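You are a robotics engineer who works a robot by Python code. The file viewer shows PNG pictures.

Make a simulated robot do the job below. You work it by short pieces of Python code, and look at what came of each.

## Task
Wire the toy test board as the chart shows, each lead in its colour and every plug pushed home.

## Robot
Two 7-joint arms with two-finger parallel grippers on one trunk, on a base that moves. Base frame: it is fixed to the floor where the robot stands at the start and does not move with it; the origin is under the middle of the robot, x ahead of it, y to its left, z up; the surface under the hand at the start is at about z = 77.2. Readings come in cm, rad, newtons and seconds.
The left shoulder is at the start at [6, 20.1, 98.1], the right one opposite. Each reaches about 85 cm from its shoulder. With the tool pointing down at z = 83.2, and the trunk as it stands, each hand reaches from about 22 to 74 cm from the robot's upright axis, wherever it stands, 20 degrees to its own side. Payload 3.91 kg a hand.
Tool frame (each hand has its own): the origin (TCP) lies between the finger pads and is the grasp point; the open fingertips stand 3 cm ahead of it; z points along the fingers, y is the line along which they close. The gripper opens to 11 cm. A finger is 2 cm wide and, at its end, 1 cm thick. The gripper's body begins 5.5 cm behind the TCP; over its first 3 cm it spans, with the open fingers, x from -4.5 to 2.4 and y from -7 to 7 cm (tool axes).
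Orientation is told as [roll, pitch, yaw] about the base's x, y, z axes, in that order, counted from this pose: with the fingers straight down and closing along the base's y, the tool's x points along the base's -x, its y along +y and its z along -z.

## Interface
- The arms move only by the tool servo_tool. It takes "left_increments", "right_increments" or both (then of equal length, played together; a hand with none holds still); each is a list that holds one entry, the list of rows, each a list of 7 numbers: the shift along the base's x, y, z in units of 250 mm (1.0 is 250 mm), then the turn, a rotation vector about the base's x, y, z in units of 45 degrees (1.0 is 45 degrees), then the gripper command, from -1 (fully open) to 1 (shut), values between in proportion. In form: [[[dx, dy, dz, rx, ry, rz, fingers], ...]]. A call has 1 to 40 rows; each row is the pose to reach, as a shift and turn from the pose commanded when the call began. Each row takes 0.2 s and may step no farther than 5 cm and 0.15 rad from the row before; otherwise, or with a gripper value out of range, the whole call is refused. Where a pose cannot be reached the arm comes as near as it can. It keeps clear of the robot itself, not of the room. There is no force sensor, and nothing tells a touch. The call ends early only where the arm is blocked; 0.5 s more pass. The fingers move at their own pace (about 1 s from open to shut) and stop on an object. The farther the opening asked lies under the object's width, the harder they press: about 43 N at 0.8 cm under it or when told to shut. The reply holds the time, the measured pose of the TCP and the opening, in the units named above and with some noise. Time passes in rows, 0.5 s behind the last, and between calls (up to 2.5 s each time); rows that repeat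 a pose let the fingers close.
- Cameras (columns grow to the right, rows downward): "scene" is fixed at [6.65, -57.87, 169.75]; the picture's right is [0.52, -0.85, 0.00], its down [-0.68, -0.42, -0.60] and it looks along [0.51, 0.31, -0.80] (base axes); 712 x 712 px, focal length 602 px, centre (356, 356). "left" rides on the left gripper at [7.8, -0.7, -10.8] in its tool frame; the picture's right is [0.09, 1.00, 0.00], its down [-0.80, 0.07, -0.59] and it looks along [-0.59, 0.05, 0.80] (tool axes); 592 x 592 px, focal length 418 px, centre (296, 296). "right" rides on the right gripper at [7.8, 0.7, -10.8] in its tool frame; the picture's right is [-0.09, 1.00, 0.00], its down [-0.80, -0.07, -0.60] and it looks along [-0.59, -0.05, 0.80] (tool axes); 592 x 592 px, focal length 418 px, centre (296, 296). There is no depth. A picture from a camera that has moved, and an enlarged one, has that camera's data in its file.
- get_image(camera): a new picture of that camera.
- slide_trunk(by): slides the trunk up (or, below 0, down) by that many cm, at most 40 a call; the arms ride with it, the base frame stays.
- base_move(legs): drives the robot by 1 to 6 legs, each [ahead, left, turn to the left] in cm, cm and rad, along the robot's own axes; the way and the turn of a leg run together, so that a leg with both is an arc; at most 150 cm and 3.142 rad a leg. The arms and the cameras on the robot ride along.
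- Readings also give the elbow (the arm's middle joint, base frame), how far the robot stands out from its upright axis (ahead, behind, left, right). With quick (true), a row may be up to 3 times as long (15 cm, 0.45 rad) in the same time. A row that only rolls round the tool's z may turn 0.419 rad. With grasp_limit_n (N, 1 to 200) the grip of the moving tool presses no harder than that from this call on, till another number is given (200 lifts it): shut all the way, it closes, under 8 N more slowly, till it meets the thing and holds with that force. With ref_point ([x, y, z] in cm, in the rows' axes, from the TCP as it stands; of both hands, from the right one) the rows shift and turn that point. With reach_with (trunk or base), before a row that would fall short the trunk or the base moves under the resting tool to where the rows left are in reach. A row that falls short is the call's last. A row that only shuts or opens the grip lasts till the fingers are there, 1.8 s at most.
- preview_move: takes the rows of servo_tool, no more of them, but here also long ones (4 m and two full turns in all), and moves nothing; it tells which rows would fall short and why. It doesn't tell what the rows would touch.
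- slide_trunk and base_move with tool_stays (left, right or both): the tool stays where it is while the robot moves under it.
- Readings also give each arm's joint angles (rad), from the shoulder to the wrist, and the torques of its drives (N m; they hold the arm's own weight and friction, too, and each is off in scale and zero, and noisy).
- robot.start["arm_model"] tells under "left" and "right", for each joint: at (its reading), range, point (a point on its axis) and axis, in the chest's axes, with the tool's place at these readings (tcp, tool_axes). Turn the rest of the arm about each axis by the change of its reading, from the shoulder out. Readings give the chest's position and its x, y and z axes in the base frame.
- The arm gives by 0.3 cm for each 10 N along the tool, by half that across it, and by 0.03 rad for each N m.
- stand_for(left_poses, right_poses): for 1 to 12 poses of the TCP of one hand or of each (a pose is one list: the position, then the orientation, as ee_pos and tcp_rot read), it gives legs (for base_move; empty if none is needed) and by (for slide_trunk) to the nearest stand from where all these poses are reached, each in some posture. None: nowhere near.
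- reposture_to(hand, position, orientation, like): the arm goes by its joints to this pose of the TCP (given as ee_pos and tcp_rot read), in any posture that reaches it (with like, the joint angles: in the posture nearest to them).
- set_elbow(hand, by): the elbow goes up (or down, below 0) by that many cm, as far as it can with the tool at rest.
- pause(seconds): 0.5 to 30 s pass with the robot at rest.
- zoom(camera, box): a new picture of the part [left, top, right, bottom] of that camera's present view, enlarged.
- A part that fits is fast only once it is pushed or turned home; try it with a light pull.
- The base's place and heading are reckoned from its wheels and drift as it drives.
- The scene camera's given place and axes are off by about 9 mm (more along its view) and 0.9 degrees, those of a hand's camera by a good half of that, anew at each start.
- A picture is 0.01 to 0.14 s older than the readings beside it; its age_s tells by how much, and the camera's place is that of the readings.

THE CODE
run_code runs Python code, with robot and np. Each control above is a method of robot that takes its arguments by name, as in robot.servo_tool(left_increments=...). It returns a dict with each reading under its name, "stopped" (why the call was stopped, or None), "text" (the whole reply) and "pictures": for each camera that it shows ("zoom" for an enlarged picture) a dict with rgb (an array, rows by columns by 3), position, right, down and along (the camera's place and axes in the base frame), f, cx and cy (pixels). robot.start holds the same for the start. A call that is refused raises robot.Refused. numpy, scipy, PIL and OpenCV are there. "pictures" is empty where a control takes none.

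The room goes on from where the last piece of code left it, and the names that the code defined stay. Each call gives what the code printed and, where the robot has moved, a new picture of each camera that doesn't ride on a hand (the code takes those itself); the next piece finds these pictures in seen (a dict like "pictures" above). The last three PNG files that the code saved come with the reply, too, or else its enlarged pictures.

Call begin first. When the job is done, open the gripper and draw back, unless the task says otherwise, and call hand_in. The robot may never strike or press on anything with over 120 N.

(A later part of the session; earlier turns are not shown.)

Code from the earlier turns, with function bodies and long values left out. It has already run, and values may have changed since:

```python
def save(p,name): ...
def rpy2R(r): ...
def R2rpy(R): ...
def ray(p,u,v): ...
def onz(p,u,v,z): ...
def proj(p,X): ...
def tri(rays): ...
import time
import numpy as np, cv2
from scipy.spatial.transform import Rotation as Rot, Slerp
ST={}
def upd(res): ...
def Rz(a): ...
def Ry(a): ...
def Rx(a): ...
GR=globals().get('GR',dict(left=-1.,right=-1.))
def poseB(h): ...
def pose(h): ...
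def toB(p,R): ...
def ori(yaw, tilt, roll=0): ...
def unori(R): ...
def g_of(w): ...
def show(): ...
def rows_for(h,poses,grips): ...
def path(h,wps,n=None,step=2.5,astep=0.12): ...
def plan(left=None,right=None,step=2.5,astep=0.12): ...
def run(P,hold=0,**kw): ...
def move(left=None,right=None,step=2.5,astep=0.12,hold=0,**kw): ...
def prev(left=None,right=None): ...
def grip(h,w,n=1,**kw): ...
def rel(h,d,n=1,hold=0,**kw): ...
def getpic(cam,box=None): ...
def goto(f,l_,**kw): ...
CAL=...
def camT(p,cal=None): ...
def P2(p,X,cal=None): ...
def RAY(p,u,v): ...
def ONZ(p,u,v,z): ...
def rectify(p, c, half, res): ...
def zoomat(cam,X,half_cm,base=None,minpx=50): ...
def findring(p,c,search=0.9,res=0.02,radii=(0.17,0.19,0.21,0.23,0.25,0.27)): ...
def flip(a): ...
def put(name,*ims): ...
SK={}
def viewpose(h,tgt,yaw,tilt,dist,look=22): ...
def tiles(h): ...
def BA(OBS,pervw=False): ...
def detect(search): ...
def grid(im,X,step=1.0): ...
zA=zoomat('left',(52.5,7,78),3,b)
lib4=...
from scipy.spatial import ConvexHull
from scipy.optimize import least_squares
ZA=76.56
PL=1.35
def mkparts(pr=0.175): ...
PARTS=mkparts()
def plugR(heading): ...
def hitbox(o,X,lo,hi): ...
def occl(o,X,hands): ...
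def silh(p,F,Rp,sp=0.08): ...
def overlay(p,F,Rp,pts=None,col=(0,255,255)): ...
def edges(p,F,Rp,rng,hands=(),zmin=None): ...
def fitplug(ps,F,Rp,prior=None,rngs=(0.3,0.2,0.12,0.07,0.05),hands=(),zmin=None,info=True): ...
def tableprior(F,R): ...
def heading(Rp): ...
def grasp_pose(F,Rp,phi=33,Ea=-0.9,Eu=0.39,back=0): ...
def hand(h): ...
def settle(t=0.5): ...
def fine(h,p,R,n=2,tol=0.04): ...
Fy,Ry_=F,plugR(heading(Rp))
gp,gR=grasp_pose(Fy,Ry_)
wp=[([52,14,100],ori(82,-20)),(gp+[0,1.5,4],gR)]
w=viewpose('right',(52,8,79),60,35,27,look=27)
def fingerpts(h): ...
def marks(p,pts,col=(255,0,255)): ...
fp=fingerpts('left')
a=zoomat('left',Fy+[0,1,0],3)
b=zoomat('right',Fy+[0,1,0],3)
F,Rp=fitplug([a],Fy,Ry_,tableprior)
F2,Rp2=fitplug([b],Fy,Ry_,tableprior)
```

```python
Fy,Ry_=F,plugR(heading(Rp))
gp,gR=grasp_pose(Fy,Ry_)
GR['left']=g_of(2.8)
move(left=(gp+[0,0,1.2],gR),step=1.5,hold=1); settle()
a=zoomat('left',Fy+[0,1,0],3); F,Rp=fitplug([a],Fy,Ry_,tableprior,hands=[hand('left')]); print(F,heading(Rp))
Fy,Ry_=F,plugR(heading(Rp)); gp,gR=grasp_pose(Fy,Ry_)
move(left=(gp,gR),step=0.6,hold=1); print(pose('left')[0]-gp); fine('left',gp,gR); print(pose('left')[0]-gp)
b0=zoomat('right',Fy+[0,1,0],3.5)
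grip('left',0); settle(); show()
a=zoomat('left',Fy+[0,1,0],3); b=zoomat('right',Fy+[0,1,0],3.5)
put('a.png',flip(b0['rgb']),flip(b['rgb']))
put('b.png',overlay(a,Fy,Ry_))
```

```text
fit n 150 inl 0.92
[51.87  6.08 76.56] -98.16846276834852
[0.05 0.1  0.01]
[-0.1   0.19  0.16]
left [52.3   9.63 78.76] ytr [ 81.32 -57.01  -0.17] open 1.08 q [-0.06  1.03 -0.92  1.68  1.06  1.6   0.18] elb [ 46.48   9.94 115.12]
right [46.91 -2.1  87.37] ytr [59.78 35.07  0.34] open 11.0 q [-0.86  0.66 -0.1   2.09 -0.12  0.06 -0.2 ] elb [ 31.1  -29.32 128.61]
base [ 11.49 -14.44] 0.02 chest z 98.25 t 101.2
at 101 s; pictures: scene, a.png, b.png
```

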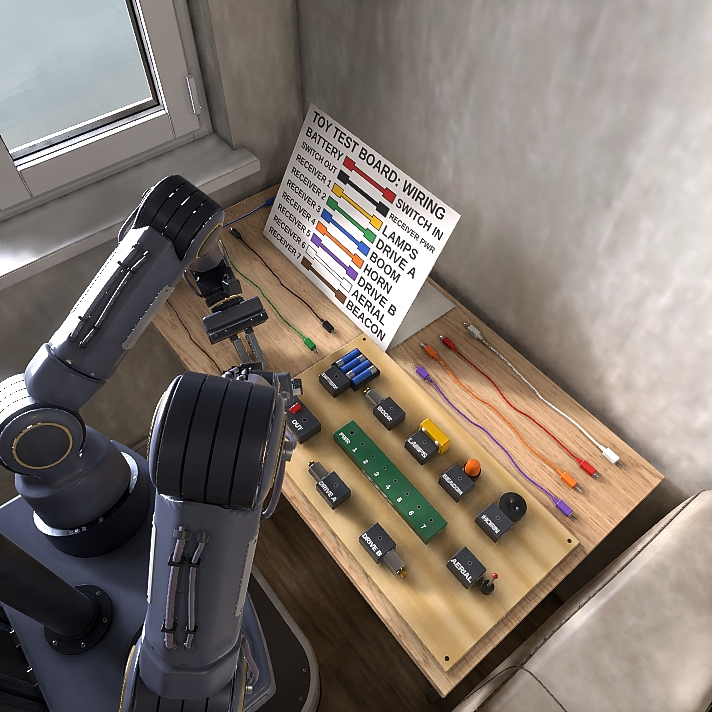

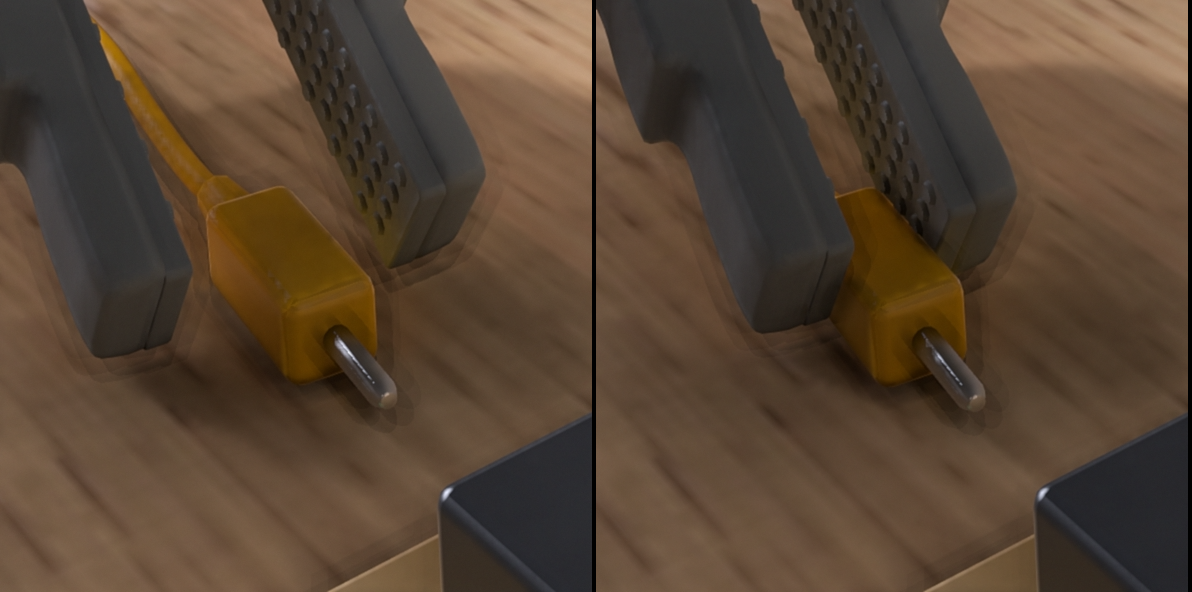

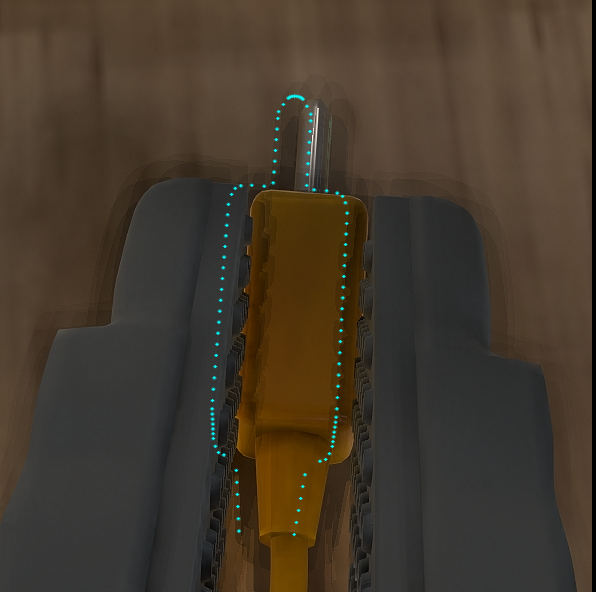

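```python
def inhand_prior(h,w=1.0):
    p,R=pose(h)
    return lambda F,Rp: np.array([((F-p)@R[:,1]-YOFF[h])*0.3,Rp[:,0]@R[:,1]*1.0,Rp[:,2]@R[:,1]*2.0])*w
YOFF=dict(left=0.1,right=0.0)
HELD={}
def sethand(h,F,Rp):
    p,R=pose(h); HELD[h]=(R.T@(F-p),R.T@Rp)
def held(h):
    p,R=pose(h); return p+R@HELD[h][0],R@HELD[h][1]
F,Rp=fitplug([a,b],Fy+[-0.2,0,0],Ry_,inhand_prior('left'),hands=[hand('left')]); print(F,heading(Rp)); sethand('left',F,Rp); print(HELD['left'])
put('b.png',overlay(a,F,Rp),flip(overlay(b,F,Rp)))
move(right=([44,-22,98],ori(70,30)))
move(left=[(gp+[0,1,3],gR),([53,16,95],gR)],step=1.5); settle()
put('a.png',flip(getpic('right')['rgb']))
```

```text
fit n 223 inl 0.83
[51.67  6.19 76.66] -98.37368247082414
(array([0.14, 0.12, 4.08]), array([[ 0.55,  0.06,  0.83],
       [-0.  , -1.  ,  0.08],
       [ 0.83, -0.04, -0.55]]))
at 108 s; pictures: scene, b.png, a.png
```

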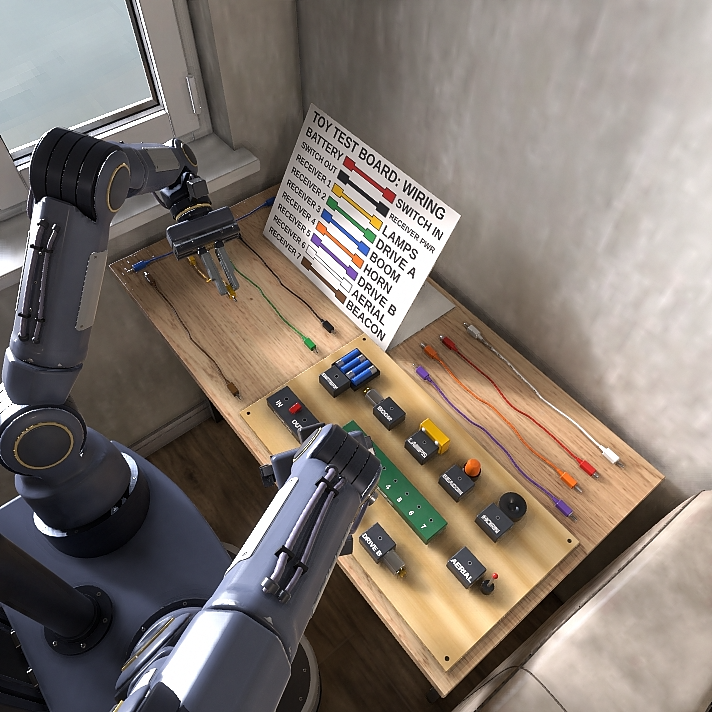

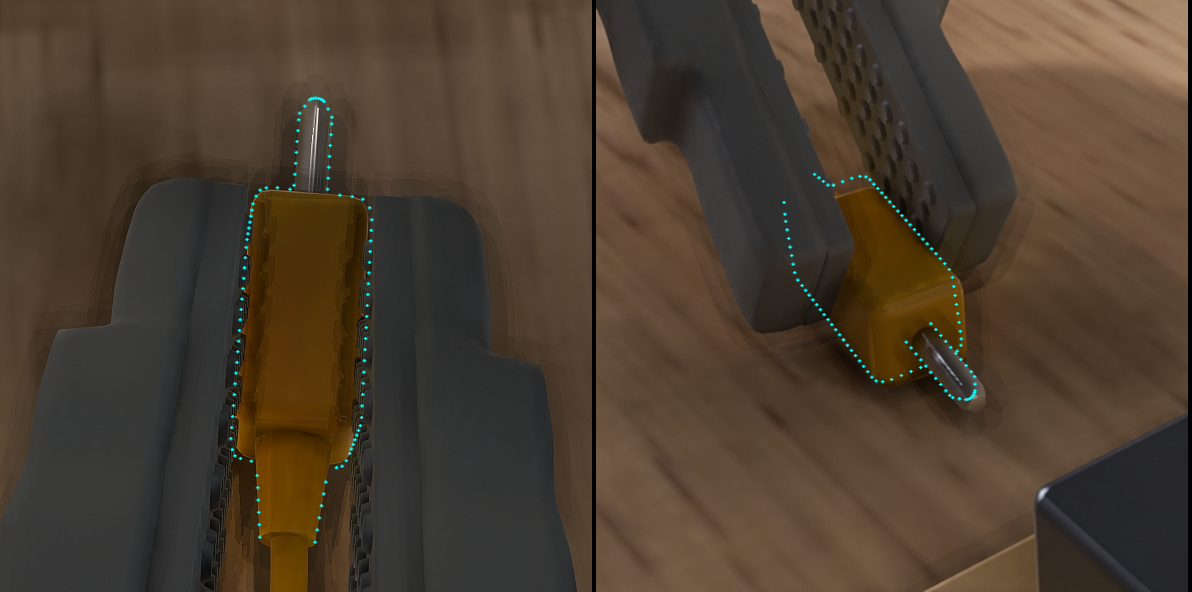

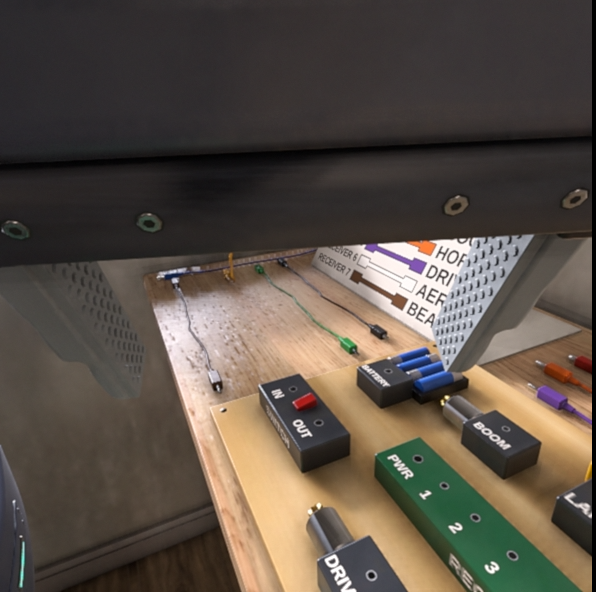

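```python
move(left=[([53,20,104],gR),([52,18,113],ori(82,-45))],step=1.5); settle(1)
move(right=([42,-22,100],ori(70,48)))
z=zoomat('scene',(53,25,100),25)
put('a.png',flip(getpic('right')['rgb']),z['rgb']); show()
```

```text
left [ 52.11  18.06 112.79] ytr [ 82.18 -45.09   0.06] open 1.08 q [-0.08  0.3  -0.67  1.19  0.53  2.    1.01] elb [ 27.3   15.99 128.8 ]
right [ 42.06 -21.79 100.02] ytr [70.61 47.78 -0.57] open 11.0 q [-0.16 -0.18  0.04  2.37  0.63  0.68 -1.51] elb [ 11.9  -47.21 129.06]
base [ 11.49 -14.44] 0.02 chest z 98.13 t 114.0
at 115 s; pictures: scene, a.png
```

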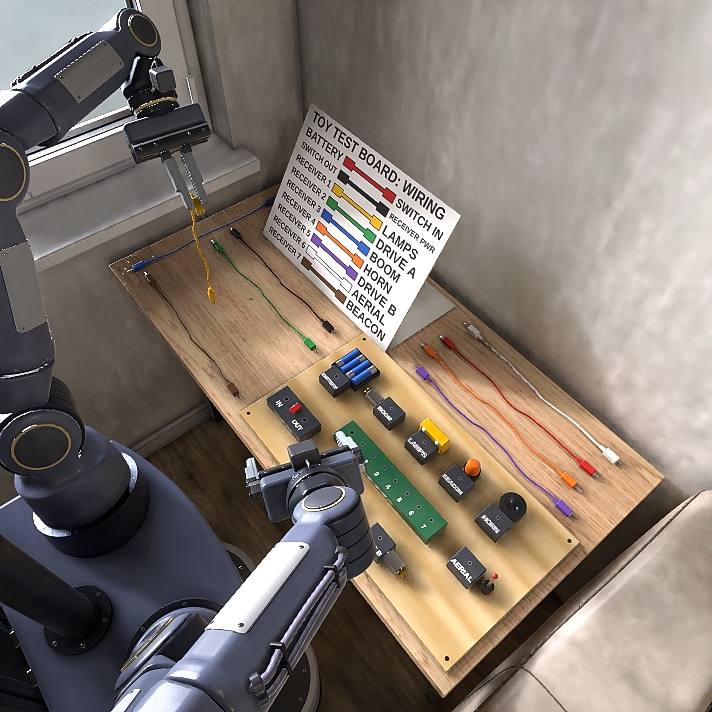

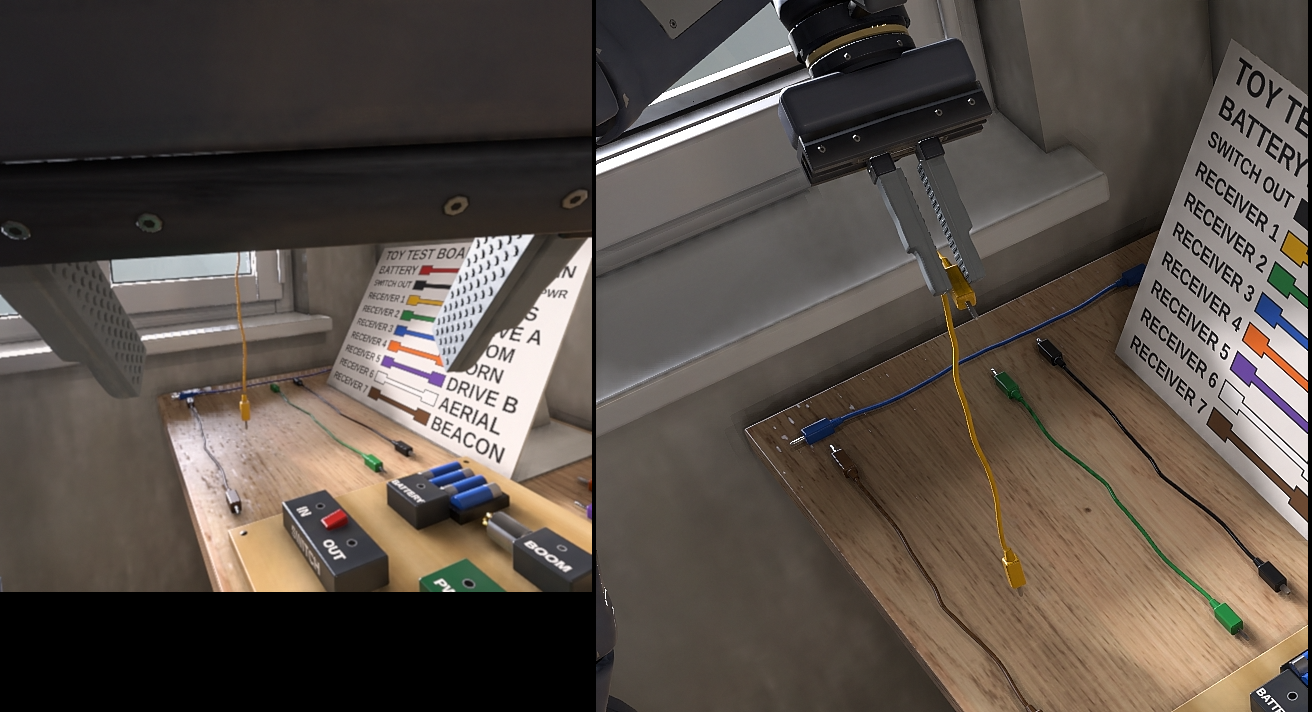

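```python
wp=[([50,18,114],ori(50,-15)),([48,16,114],ori(-10,10)),([50,12,114],ori(-60,25)),([51,10,114],ori(-90,28))]
print(prev(left=wp))
move(left=wp,step=1.5,astep=0.09); settle(4); show()
z=zoomat('scene',(51,8,100),20)
pr=getpic('right')
put('a.png',flip(pr['rgb']),z['rgb'])
```

```text
every row is in reach
left [ 50.84   9.93 114.18] ytr [-90.51  28.48   0.06] open 1.08 q [-0.5   0.08 -0.59  1.41  0.19  1.68 -1.65] elb [ 19.72  16.21 130.26]
right [ 42.03 -21.81 100.01] ytr [70.49 47.78 -0.63] open 11.0 q [-0.16 -0.18  0.04  2.37  0.63  0.68 -1.51] elb [ 11.9  -47.21 129.06]
base [ 11.49 -14.44] 0.02 chest z 98.13 t 130.3
at 130 s; pictures: scene, a.png
```

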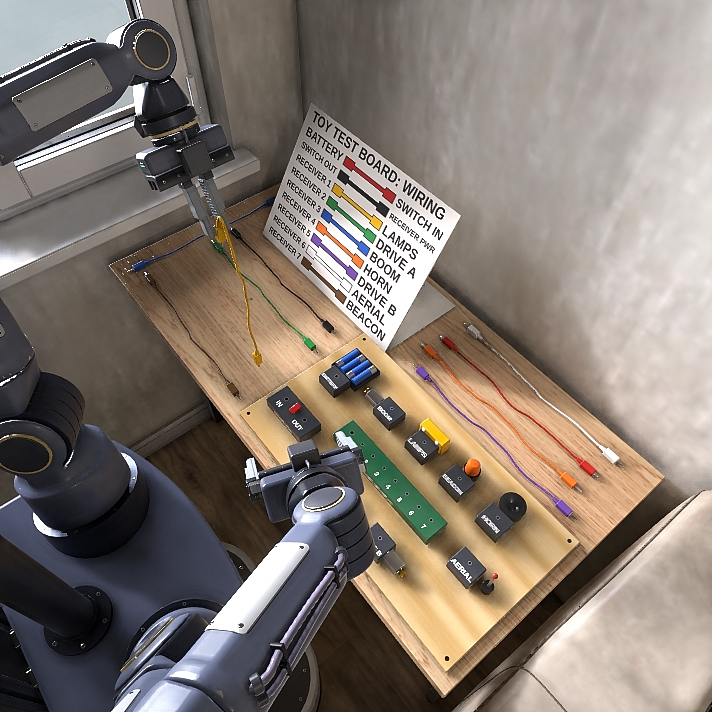

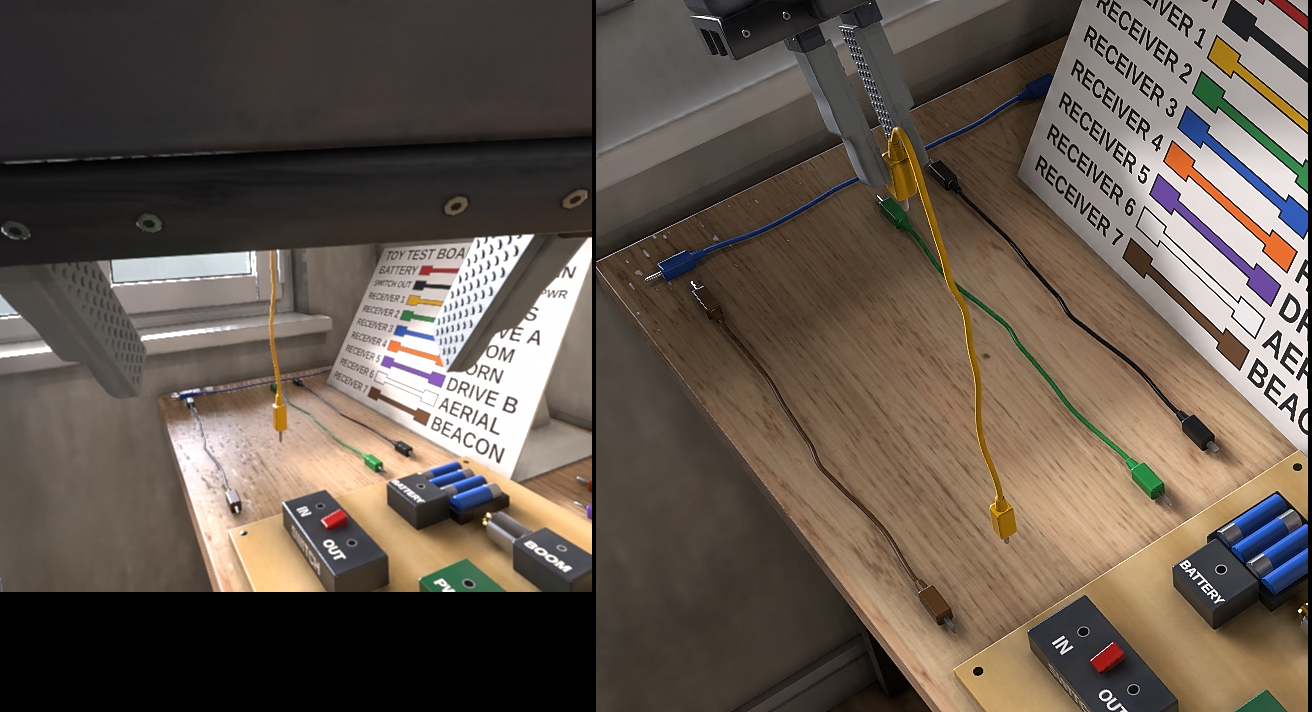

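```python
move(right=([36,-44,104],ori(50,20)),step=4); settle()
sc=getpic('scene')
guess=dict(IN=(286,398),OUT=(302,419),BAT=(337,372),PWR=(352,433),BOOM=(389,406),LAMP=(424,442),BEA=(459,479),HORN=(498,518))
zs=[getpic('scene',[270,340,450,520]),getpic('scene',[370,420,550,600])]
def scal(obs):
    def res(x): return np.r_[np.ravel([(P2(p,SK[n],x)-uv)/p['f']*110 for n,p,uv in obs]),x[:3]*0.01,x[3:]*0.5]
    s=least_squares(res,CAL['scene'],loss='soft_l1',f_scale=0.05); CAL['scene']=s.x; return s.fun[:-6].reshape(-1,2)
scal([(n,sc,np.array(uv)) for n,uv in guess.items()])
obs=[]
for p in zs:
    for n in SK:
        uv=P2(p,SK[n])
        if 20<uv.min() and uv.max()<690:
            f=findring(p,SK[n],search=0.6)
            if f and f[0]>0.7: obs.append((n,p,P2(p,f[1])))
e=scal(obs); print(len(obs),e.std(0),np.round(CAL['scene'],4).tolist())
X,e=tri([RAY(pr,592-280,592-430),RAY(z,1004-596,537)]); print(X,e)
```

```text
23 [0.01 0.01] [-0.0692, 0.4009, 0.0137, -0.011, 0.0089, -0.0087]
[50.41  3.7  84.88] [0.0016411516534208207, 0.0016411516534244235]
at 133 s; pictures: scene, 203_zoom.png, 204_zoom.png
```

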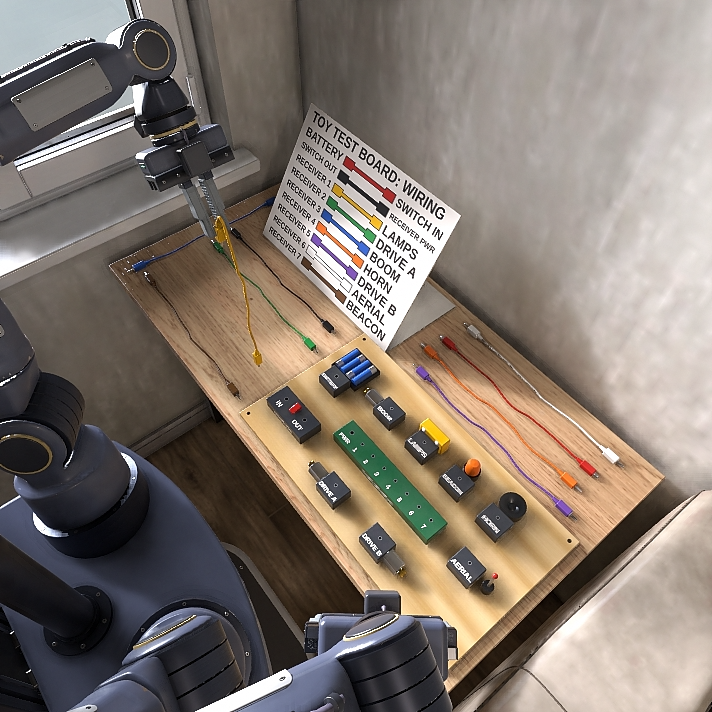

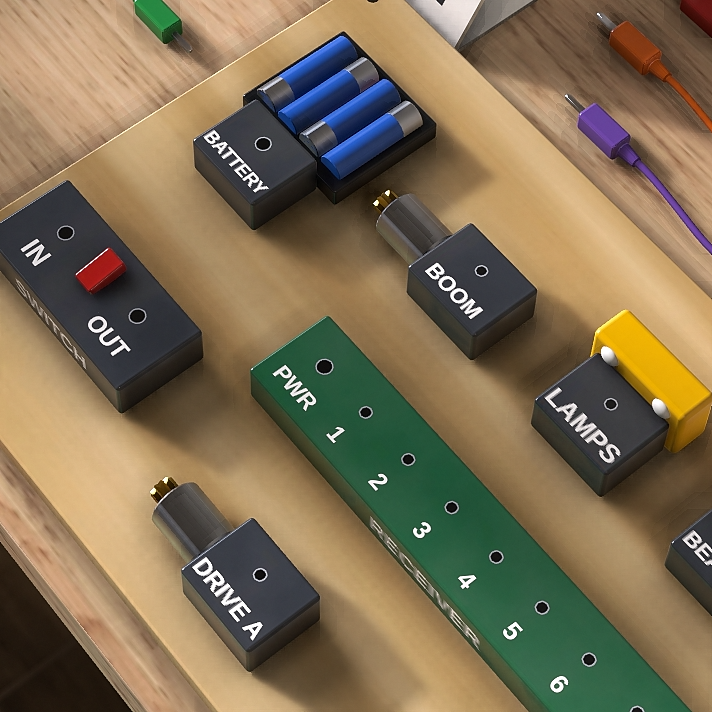

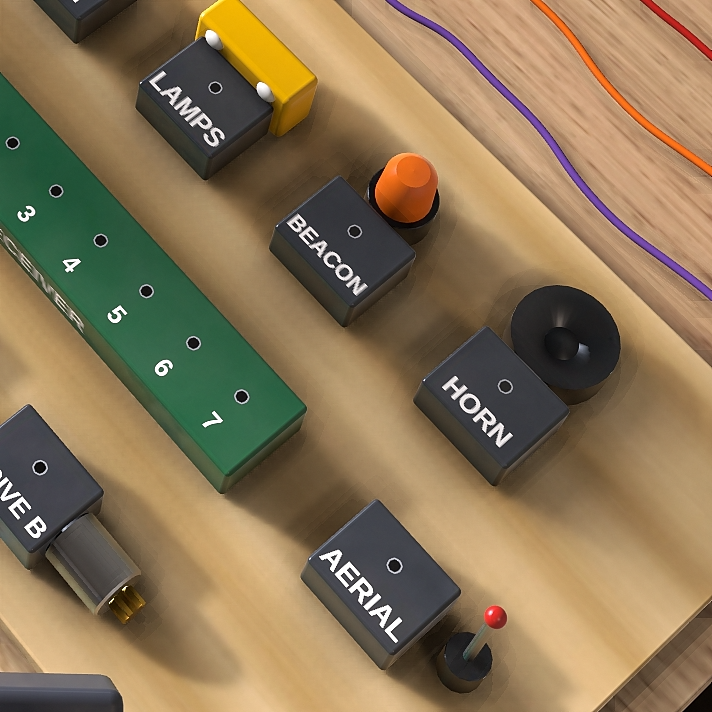

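```python
def downR(yaw):
    # plug pointing down, u axis towards the camera side of a hand with this yaw
    a=np.array([0,0,-1.]); u=Rz(yaw)@np.array([-1.,0,0]); return np.stack([a,np.cross(u,a),u],1)
def score(ps,F,Rp,hands=()):
    r=[]
    for p in ps:
        Xl,n,q,w,sc=edges(p,F,Rp,0.05,hands); d=((P2(p,F+Xl@Rp.T)-q)*n).sum(1)/sc
        r.append(np.mean((np.abs(d)<0.02)*np.minimum(w,1)))
    return np.array(r)
def fithang(ps,F0,yaw0=90,hands=(),yaws=(-36,-18,0,18,36)):
    best=None
    for dy in yaws:
        F,Rp=fitplug(ps,F0,downR(yaw0+dy),lambda F,R:np.array([R[0,0],R[1,0]])*0.2,rngs=(0.45,0.3,0.2,0.12,0.07,0.05),hands=hands,info=False); s=score(ps,F,Rp,hands)
        if best is None or s.mean()>best[0].mean(): best=(s,F,Rp)
    return best
def nearface(Rp,yaw):
    c=[Rp@Rx(90*k) for k in range(4)]; u=Rz(yaw)@np.array([-1.,0,0])
    return max(c,key=lambda R:R[:,2]@u)
def pdesc(Rp): return 'axis %s yaw %.1f'%(np.round(Rp[:,0],3).tolist(),np.degrees(np.arctan2(-Rp[1,2],-Rp[0,2])))
X0=X
gp,gR=grasp_pose(X0,downR(75),phi=35)
GR['right']=g_of(4.5)
pre=gp+Rz(75)@np.array([-6,0,1.5]); print(pre,prev(right=(pre,gR)))
move(right=[([44,-20,95],ori(70,30)),(pre,gR)]); settle(2)
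a=zoomat('right',X0+[0,0,1],3.5); b=zoomat('scene',X0+[0,0,1],3.5,minpx=30)
s,F,Rp=fithang([a,b],X0,75); print(s,F,pdesc(Rp))
put('a.png',flip(overlay(a,F,Rp)),overlay(b,F,Rp)[60:652,60:652]); show()
```

```text
[48.31 -4.13 89.74] every row is in reach
[0.63 0.4 ] [50.76  4.01 84.54] axis [-0.037, -0.068, -0.997] yaw 83.7
left [ 50.86   9.99 114.16] ytr [-90.45  28.53   0.11] open 1.08 q [-0.5   0.08 -0.59  1.41  0.19  1.68 -1.65] elb [ 19.72  16.21 130.26]
right [48.19 -4.08 89.55] ytr [74.79 34.78 -0.06] open 4.51 q [-0.45  0.6   0.24  2.02 -0.14  0.27 -0.57] elb [ 34.4  -36.46 127.52]
base [ 11.49 -14.44] 0.02 chest z 98.09 t 139.8
at 140 s; pictures: scene, a.png
```

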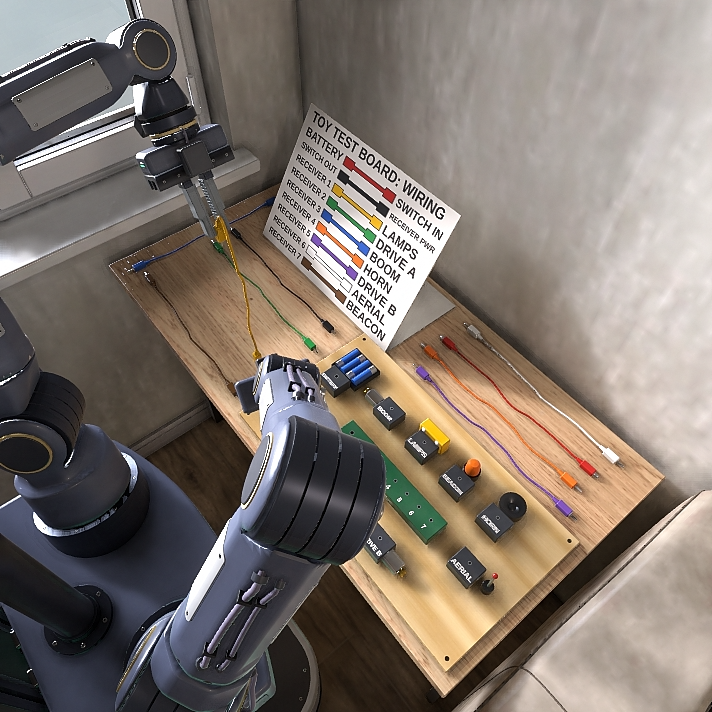

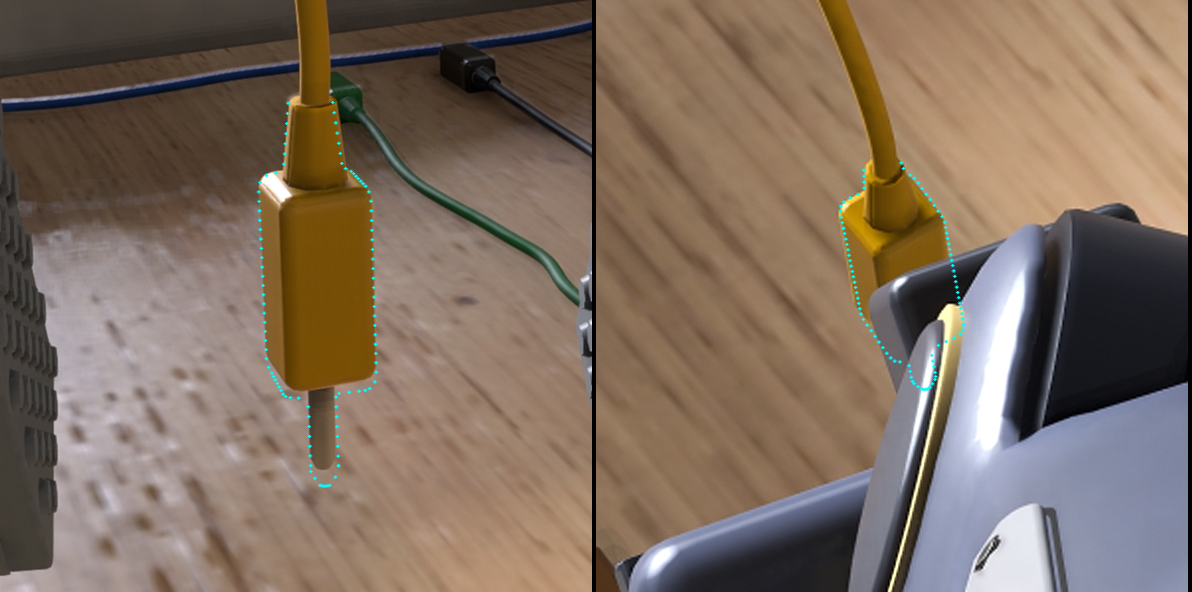

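```python
a1=a
a1b=zoomat('right',X0+[0,0,1],3.5); settle(0.7); a1c=zoomat('right',X0+[0,0,1],3.5)
print('still?',np.abs(a1b['rgb'].astype(int)-a1c['rgb']).mean(),np.abs(a1['rgb'].astype(int)-a1b['rgb']).mean())
gp2,gR2=grasp_pose(X0,downR(20),phi=40); pre2=gp2+Rz(20)@np.array([-8,0,1.5]); print(pre2,prev(right=(pre2,gR2)))
move(right=(pre2,gR2)); settle(1)
a2=zoomat('right',X0+[0,0,1],3.5); b=zoomat('scene',X0+[0,0,1],3.5,minpx=30)
s,F,Rp=fithang([a1c,a2],X0,75); print(s,F,pdesc(Rp))
put('a.png',flip(overlay(a1c,F,Rp)),flip(overlay(a2,F,Rp))); put('b.png',overlay(b,F,Rp)[60:652,60:652]); show()
```

```text
still? 1.6198591961894326 11.51138966246652
[40.71  0.17 89.58] every row is in reach
[0.77 0.15] [50.66  3.68 84.82] axis [0.016, 0.12, -0.993] yaw 80.5
left [ 50.92  10.03 113.98] ytr [-90.45  28.53   0.11] open 1.08 q [-0.5   0.08 -0.59  1.41  0.19  1.68 -1.65] elb [ 19.72  16.21 130.26]
right [40.68  0.09 89.6 ] ytr [20.42 39.88 -0.34] open 4.51 q [-1.55  0.74 -0.38  2.09 -1.1   0.43  1.84] elb [ 18.02 -21.94 129.48]
base [ 11.49 -14.44] 0.02 chest z 98.05 t 144.5
at 144 s; pictures: scene, a.png, b.png
```

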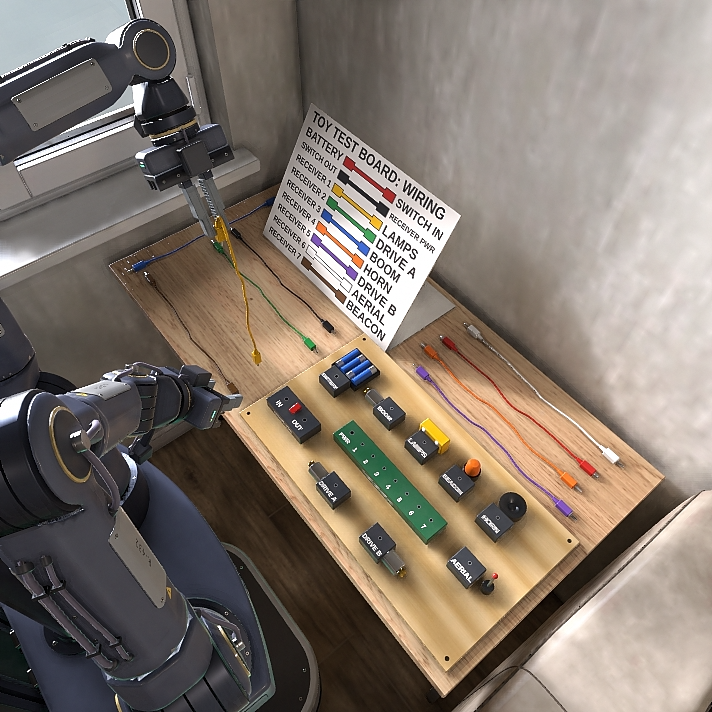

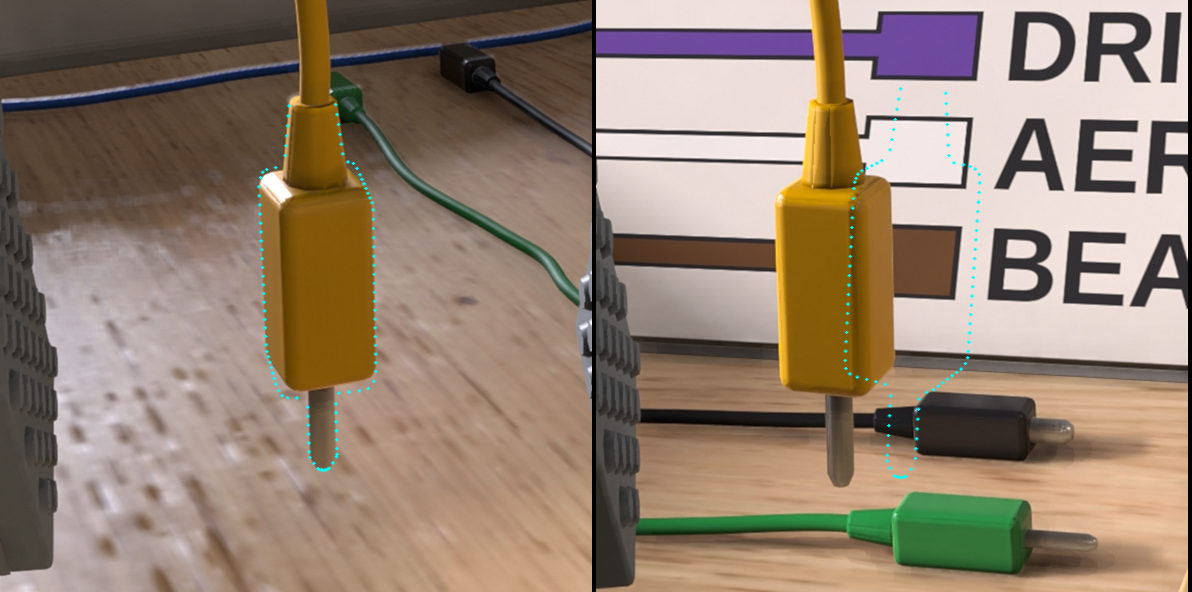

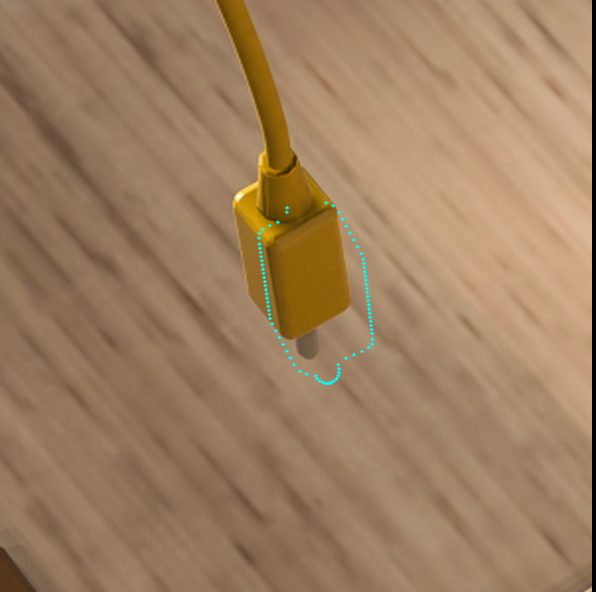

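```python
lib5=r'''
def grads(p):
    if 'lab' not in p: p['lab']=cv2.GaussianBlur(cv2.cvtColor(p['rgb'].astype(np.float32)/255,cv2.COLOR_RGB2Lab),(0,0),1.0)
    if 'gx' not in p:
        L_=cv2.GaussianBlur(p['lab'],(0,0),2.0)*np.array([0.7,1.3,1.3],np.float32)
        p['gx']=cv2.Sobel(L_,cv2.CV_32F,1,0)/8; p['gy']=cv2.Sobel(L_,cv2.CV_32F,0,1)/8
    return p['gx'],p['gy']
def search2d(p,F,Rp,rng=1.5,hands=()):
    gx,gy=grads(p); s,_=silh(p,F,Rp,0.12); o,Rc=camT(p); X=F+s[:,:3]@Rp.T; sc=p['f']/((F-o)@Rc[:,2]); H=gx.shape[0]
    ok=~occl(o,X,hands); s=s[ok]; uv=P2(p,X[ok]); K=int(rng*sc); acc=np.zeros((2*K+1,2*K+1),np.float32); maps={}
    for q,n in zip(uv,s[:,3:5]):
        b=int(round(np.arctan2(n[1],n[0])/(np.pi/16)))%16
        if b not in maps:
            c,sn=np.cos(b*np.pi/16),np.sin(b*np.pi/16)
            g=np.linalg.norm(gx*c+gy*sn,axis=2); t=np.linalg.norm(-gx*sn+gy*c,axis=2); g=np.clip(g-t,0,None)
            maps[b]=np.pad(cv2.GaussianBlur(cv2.dilate((g/(g+1.5)).astype(np.float32),np.ones((5,5))),(0,0),2),2*K+H)
        i,j=int(q[1])+K+H,int(q[0])+K+H; acc+=maps[b][i:i+2*K+1,j:j+2*K+1]
    i,j=np.unravel_index(acc.argmax(),acc.shape); c=F-1.3*Rp[:,0]
    return P2(p,c)+[j-K,i-K],acc[i,j]/len(s)
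def locate(ps,F,Rp,rng=1.5,hands=(),z=None):
    R_=[RAY(p,*search2d(p,F,Rp,rng,hands)[0]) for p in ps]
    if z is not None: o,d=R_[0]; c=o+d*(z-o[2])/d[2]
    elif len(ps)==1: o,d=R_[0]; c=o+d*((F-1.3*Rp[:,0]-o)@d)
    else: c,e=tri(R_)
    return c+1.3*Rp[:,0]
def fithang(ps,F0,yaw0=90,hands=(),yaws=(-36,-18,0,18,36),rng=1.5):
    best=None; F0=locate(ps,F0,downR(yaw0+20),rng,hands)
    for dy in yaws:
        F,Rp=fitplug(ps,F0,downR(yaw0+dy),lambda F,R:np.array([R[0,0],R[1,0]])*0.1,rngs=(0.3,0.2,0.12,0.07,0.05),hands=hands,info=False); s=score(ps,F,Rp,hands)
        if best is None or s.mean()>best[0].mean(): best=(s,F,Rp)
    return best
'''
exec(lib5)
t=time.time()
s,F,Rp=fithang([a1c,a2],X0,75); print(s,F,pdesc(Rp),time.time()-t)
s3,F3,Rp3=fithang([b,a2],X0,75); print(s3,F3,pdesc(Rp3))
put('a.png',flip(overlay(a1c,F,Rp)),flip(overlay(a2,F,Rp))); put('b.png',overlay(b,F,Rp)[60:652,60:652])
```

```text
[0.85 0.6 ] [50.98  4.69 84.36] axis [-0.015, 0.03, -0.999] yaw 88.7 11.758757829666138
[0.81 0.53] [50.87  4.66 84.33] axis [-0.003, 0.037, -0.999] yaw 89.3
at 144 s; pictures: a.png, b.png
```

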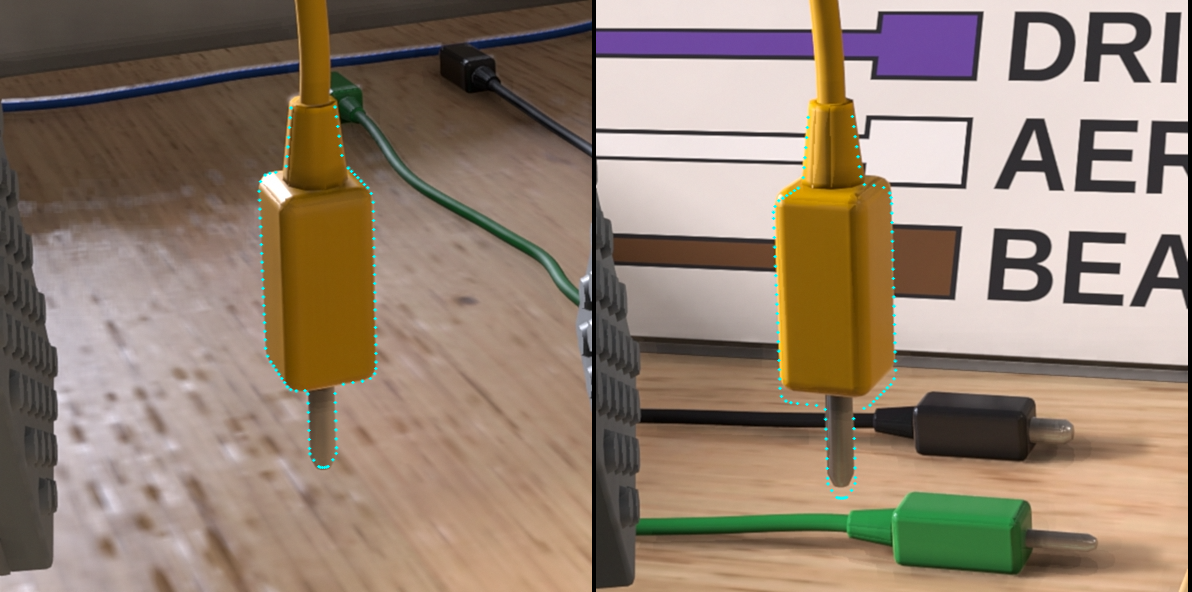

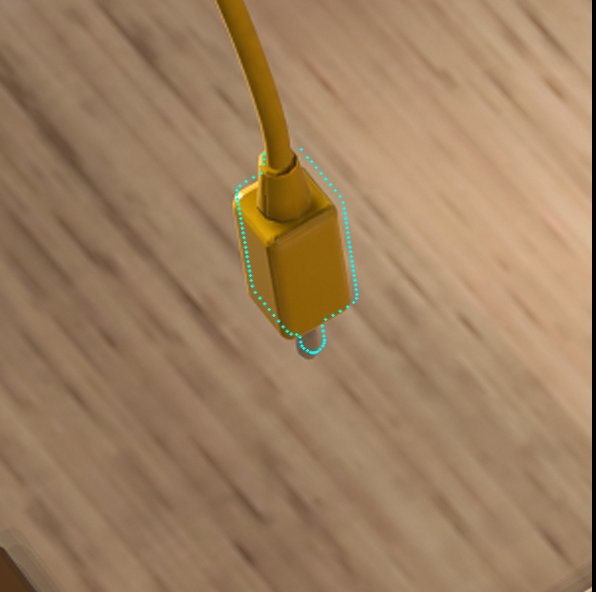

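```python
lib6=r'''
def shifted(p,d):
    q=dict(p); q['cx']=p['cx']+d[0]; q['cy']=p['cy']+d[1]; return q
def fitplug(ps,F,Rp,prior=None,rngs=(0.3,0.2,0.12,0.07,0.05),hands=(),zmin=None,info=True,ws=0.25):
    # each picture may shift a little (pose reading errors); the shifted pictures are left in LASTP
    global LASTP
    F=np.array(F,float); sh=np.zeros((len(ps),2)); multi=len(ps)>1
    for p in ps: grads(p)
    cams=[camT(p) for p in ps]; scs=[p['f']/((F-o)@Rc[:,2]) for p,(o,Rc) in zip(ps,cams)]
    for rng in rngs:
        E=[edges(shifted(p,d*sc),F,Rp,rng,hands,zmin) for p,d,sc in zip(ps,sh,scs)]
        def res(x):
            F1=F+x[:3]; R1=Rot.from_rotvec(x[3:6]).as_matrix()@Rp; d=sh+x[6:].reshape(-1,2) if multi else sh; r=[]
            for p,(o,Rc),(Xl,n,q,w,sc),dd,s0 in zip(ps,cams,E,d,scs):
                c=(F1+Xl@R1.T-o)@Rc; uv=c[:,:2]/c[:,2:]*p['f']+[p['cx'],p['cy']]+dd*s0
                r.append(((uv-q)*n).sum(1)/sc*w)
            r.append(x*0.02)
            if multi: r.append(np.repeat(d.ravel()*ws,9)/3)
            if prior: r.append(np.repeat(prior(F1,R1),9)/3)
            return np.concatenate(r)
        s=least_squares(res,np.zeros(6+(2*len(ps) if multi else 0)),loss='cauchy',f_scale=max(0.015,rng/5),max_nfev=25)
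        F=F+s.x[:3]; Rp=Rot.from_rotvec(s.x[3:6]).as_matrix()@Rp
        if multi: sh=sh+s.x[6:].reshape(-1,2)
    N=sum(len(e[0]) for e in E); LASTP=[shifted(p,d*sc) for p,d,sc in zip(ps,sh,scs)]
    if info: print(' fit n',N,'inl %.2f'%np.mean(np.abs(s.fun[:N])<0.025),'shifts',np.round(sh,2).tolist())
    return F,Rp
def fithang(ps,F0,yaw0=90,hands=(),yaws=(-30,0,30),rng=1.5):
    global LASTP
    best=None; F0=locate(ps,F0,downR(yaw0),rng,hands)
    for dy in yaws:
        F,Rp=fitplug(ps,F0,downR(yaw0+dy),lambda F,R:np.array([R[0,0],R[1,0]])*0.1,rngs=(0.3,0.2,0.12,0.07,0.05),hands=hands,info=False); s=score(LASTP,F,Rp,hands)
        if best is None or s.mean()>best[0].mean(): best=(s,F,Rp,LASTP)
    LASTP=best[3]
    return best[:3]
def nearprior(F0,R0_,wp=0.1,wr=0.5):
    return lambda F,R: np.r_[(F-F0)*wp,Rot.from_matrix(R@R0_.T).as_rotvec()*wr]
'''
exec(lib6)
s,F,Rp=fithang([a1c,a2],F,88); print(s,F,pdesc(Rp))
Fh,Rh=F,nearface(Rp,90)
gp,gR=grasp_pose(Fh,Rh,phi=35,Ea=-0.95,Eu=0.1)
GR['right']=g_of(3.2)
wp=[(gp+Rz(55)@np.array([-8,0,1]),ori(55,35)),(gp+Rh[:,2]*6,gR),(gp+Rh[:,2]*2.5,gR)]
move(right=wp); settle(1)
a=zoomat('right',Fh+[0,0,1],3.2)
F=locate([a],Fh,Rh,0.6,[hand('right')]); F,Rp=fitplug([a],F,Rh,nearprior(Fh,Rh),hands=[hand('right')]); print(F,pdesc(Rp))
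put('a.png',flip(overlay(a,F,Rp))); show()
```

```text
[0.88 0.9 ] [51.16  4.8  84.38] axis [-0.016, 0.033, -0.999] yaw 88.6
 fit n 147 inl 0.99 shifts [[0.0, 0.0]]
[50.92  4.82 84.28] axis [-0.014, 0.002, -1.0] yaw 89.0
left [ 50.94   9.99 113.98] ytr [-90.45  28.53   0.11] open 1.08 q [-0.5   0.07 -0.59  1.41  0.19  1.68 -1.65] elb [ 19.87  15.85 129.92]
right [51.05  0.3  87.74] ytr [87.8  36.84  1.55] open 3.21 q [-0.01  0.99  0.85  1.79 -0.87  0.57 -0.28] elb [ 45.91 -40.58 115.41]
base [ 11.49 -14.44] 0.02 chest z 98.09 t 148.5
at 148 s; pictures: scene, a.png
```

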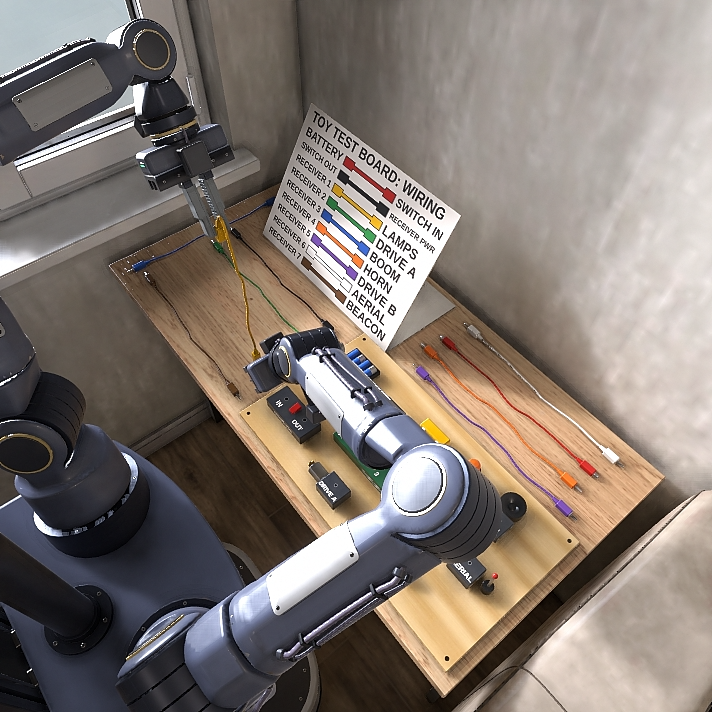

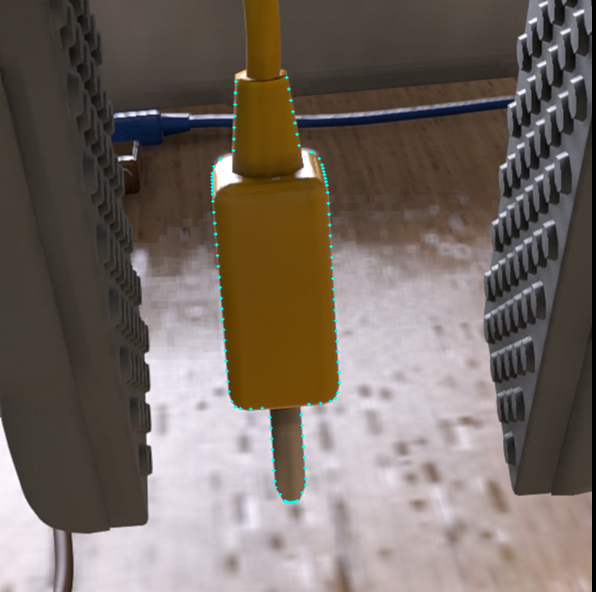

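```python
Fh=F
gp,gR=grasp_pose(Fh,Rh,phi=35,Ea=-0.95,Eu=0.1)
move(right=(gp,gR),step=0.7,hold=1); print(pose('right')[0]-gp)
grip('right',0); settle()
def measure_held(h,F=None,Rp=None,rng=0.5):
    if F is None: F,Rp=held(h)
    p,R=pose(h); hs=[hand(h)]
    # pads fix the plug's side axis
    s=R[:,1]*np.sign(R[:,1]@Rp[:,1]); a=Rp[:,0]-s*(s@Rp[:,0]); a/=np.linalg.norm(a); Rp=np.stack([a,s,np.cross(a,s)],1)
    F=F-R[:,1]*((F-p)@R[:,1]-YOFF[h]); z=zoomat(h,F-0.8*Rp[:,0],3.0)
    F0=locate([z],F,Rp,rng,hs)
    F,Rp=fitplug([z],F0,Rp,lambda F,Q:np.r_[Q[:,0]@R[:,1]*1.0,Q[:,2]@R[:,1]*4.0,(F-F0)*0.05,Q[:,0]@Rp[:,2]*0.2],rngs=(0.15,0.1,0.06,0.05),hands=hs)
    sethand(h,F,Rp); f,Q=HELD[h]; print(h,'F',f,'tip',f+PL*Q[:,0],'phi %.1f side %.1f'%(np.degrees(np.arctan2(Q[0,0],Q[2,0])),np.degrees(Q[1,0])),'open',ST[h+'_opening'])
    return z,F,Rp
z1,F1,R1=measure_held('right',Fh,Rh); z2,F2,R2=measure_held('left')
put('a.png',flip(overlay(z1,F1,R1)),flip(overlay(z2,F2,R2))); show()
```

```text
[ 0.06 -0.14 -0.06]
 fit n 108 inl 0.88 shifts [[0.0, 0.0]]
right F [ 0.32 -0.11  4.06] tip [ 1.14 -0.1   5.13] phi 37.3 side 0.6 open 1.06
 fit n 107 inl 0.98 shifts [[0.0, 0.0]]
left F [-0.17 -0.18  4.17] tip [ 0.61 -0.17  5.27] phi 35.4 side 0.3 open 1.08
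left [ 50.93  10.   113.98] ytr [-90.45  28.53   0.11] open 1.08 q [-0.5   0.07 -0.59  1.41  0.19  1.68 -1.65] elb [ 19.87  15.85 129.92]
right [50.99  2.77 87.58] ytr [87.74 36.84  1.55] open 1.06 q [-0.09  1.03  0.82  1.73 -0.88  0.57 -0.24] elb [ 46.19 -38.16 115.27]
base [ 11.49 -14.44] 0.02 chest z 98.09 t 151.1
at 151 s; pictures: scene, a.png
```

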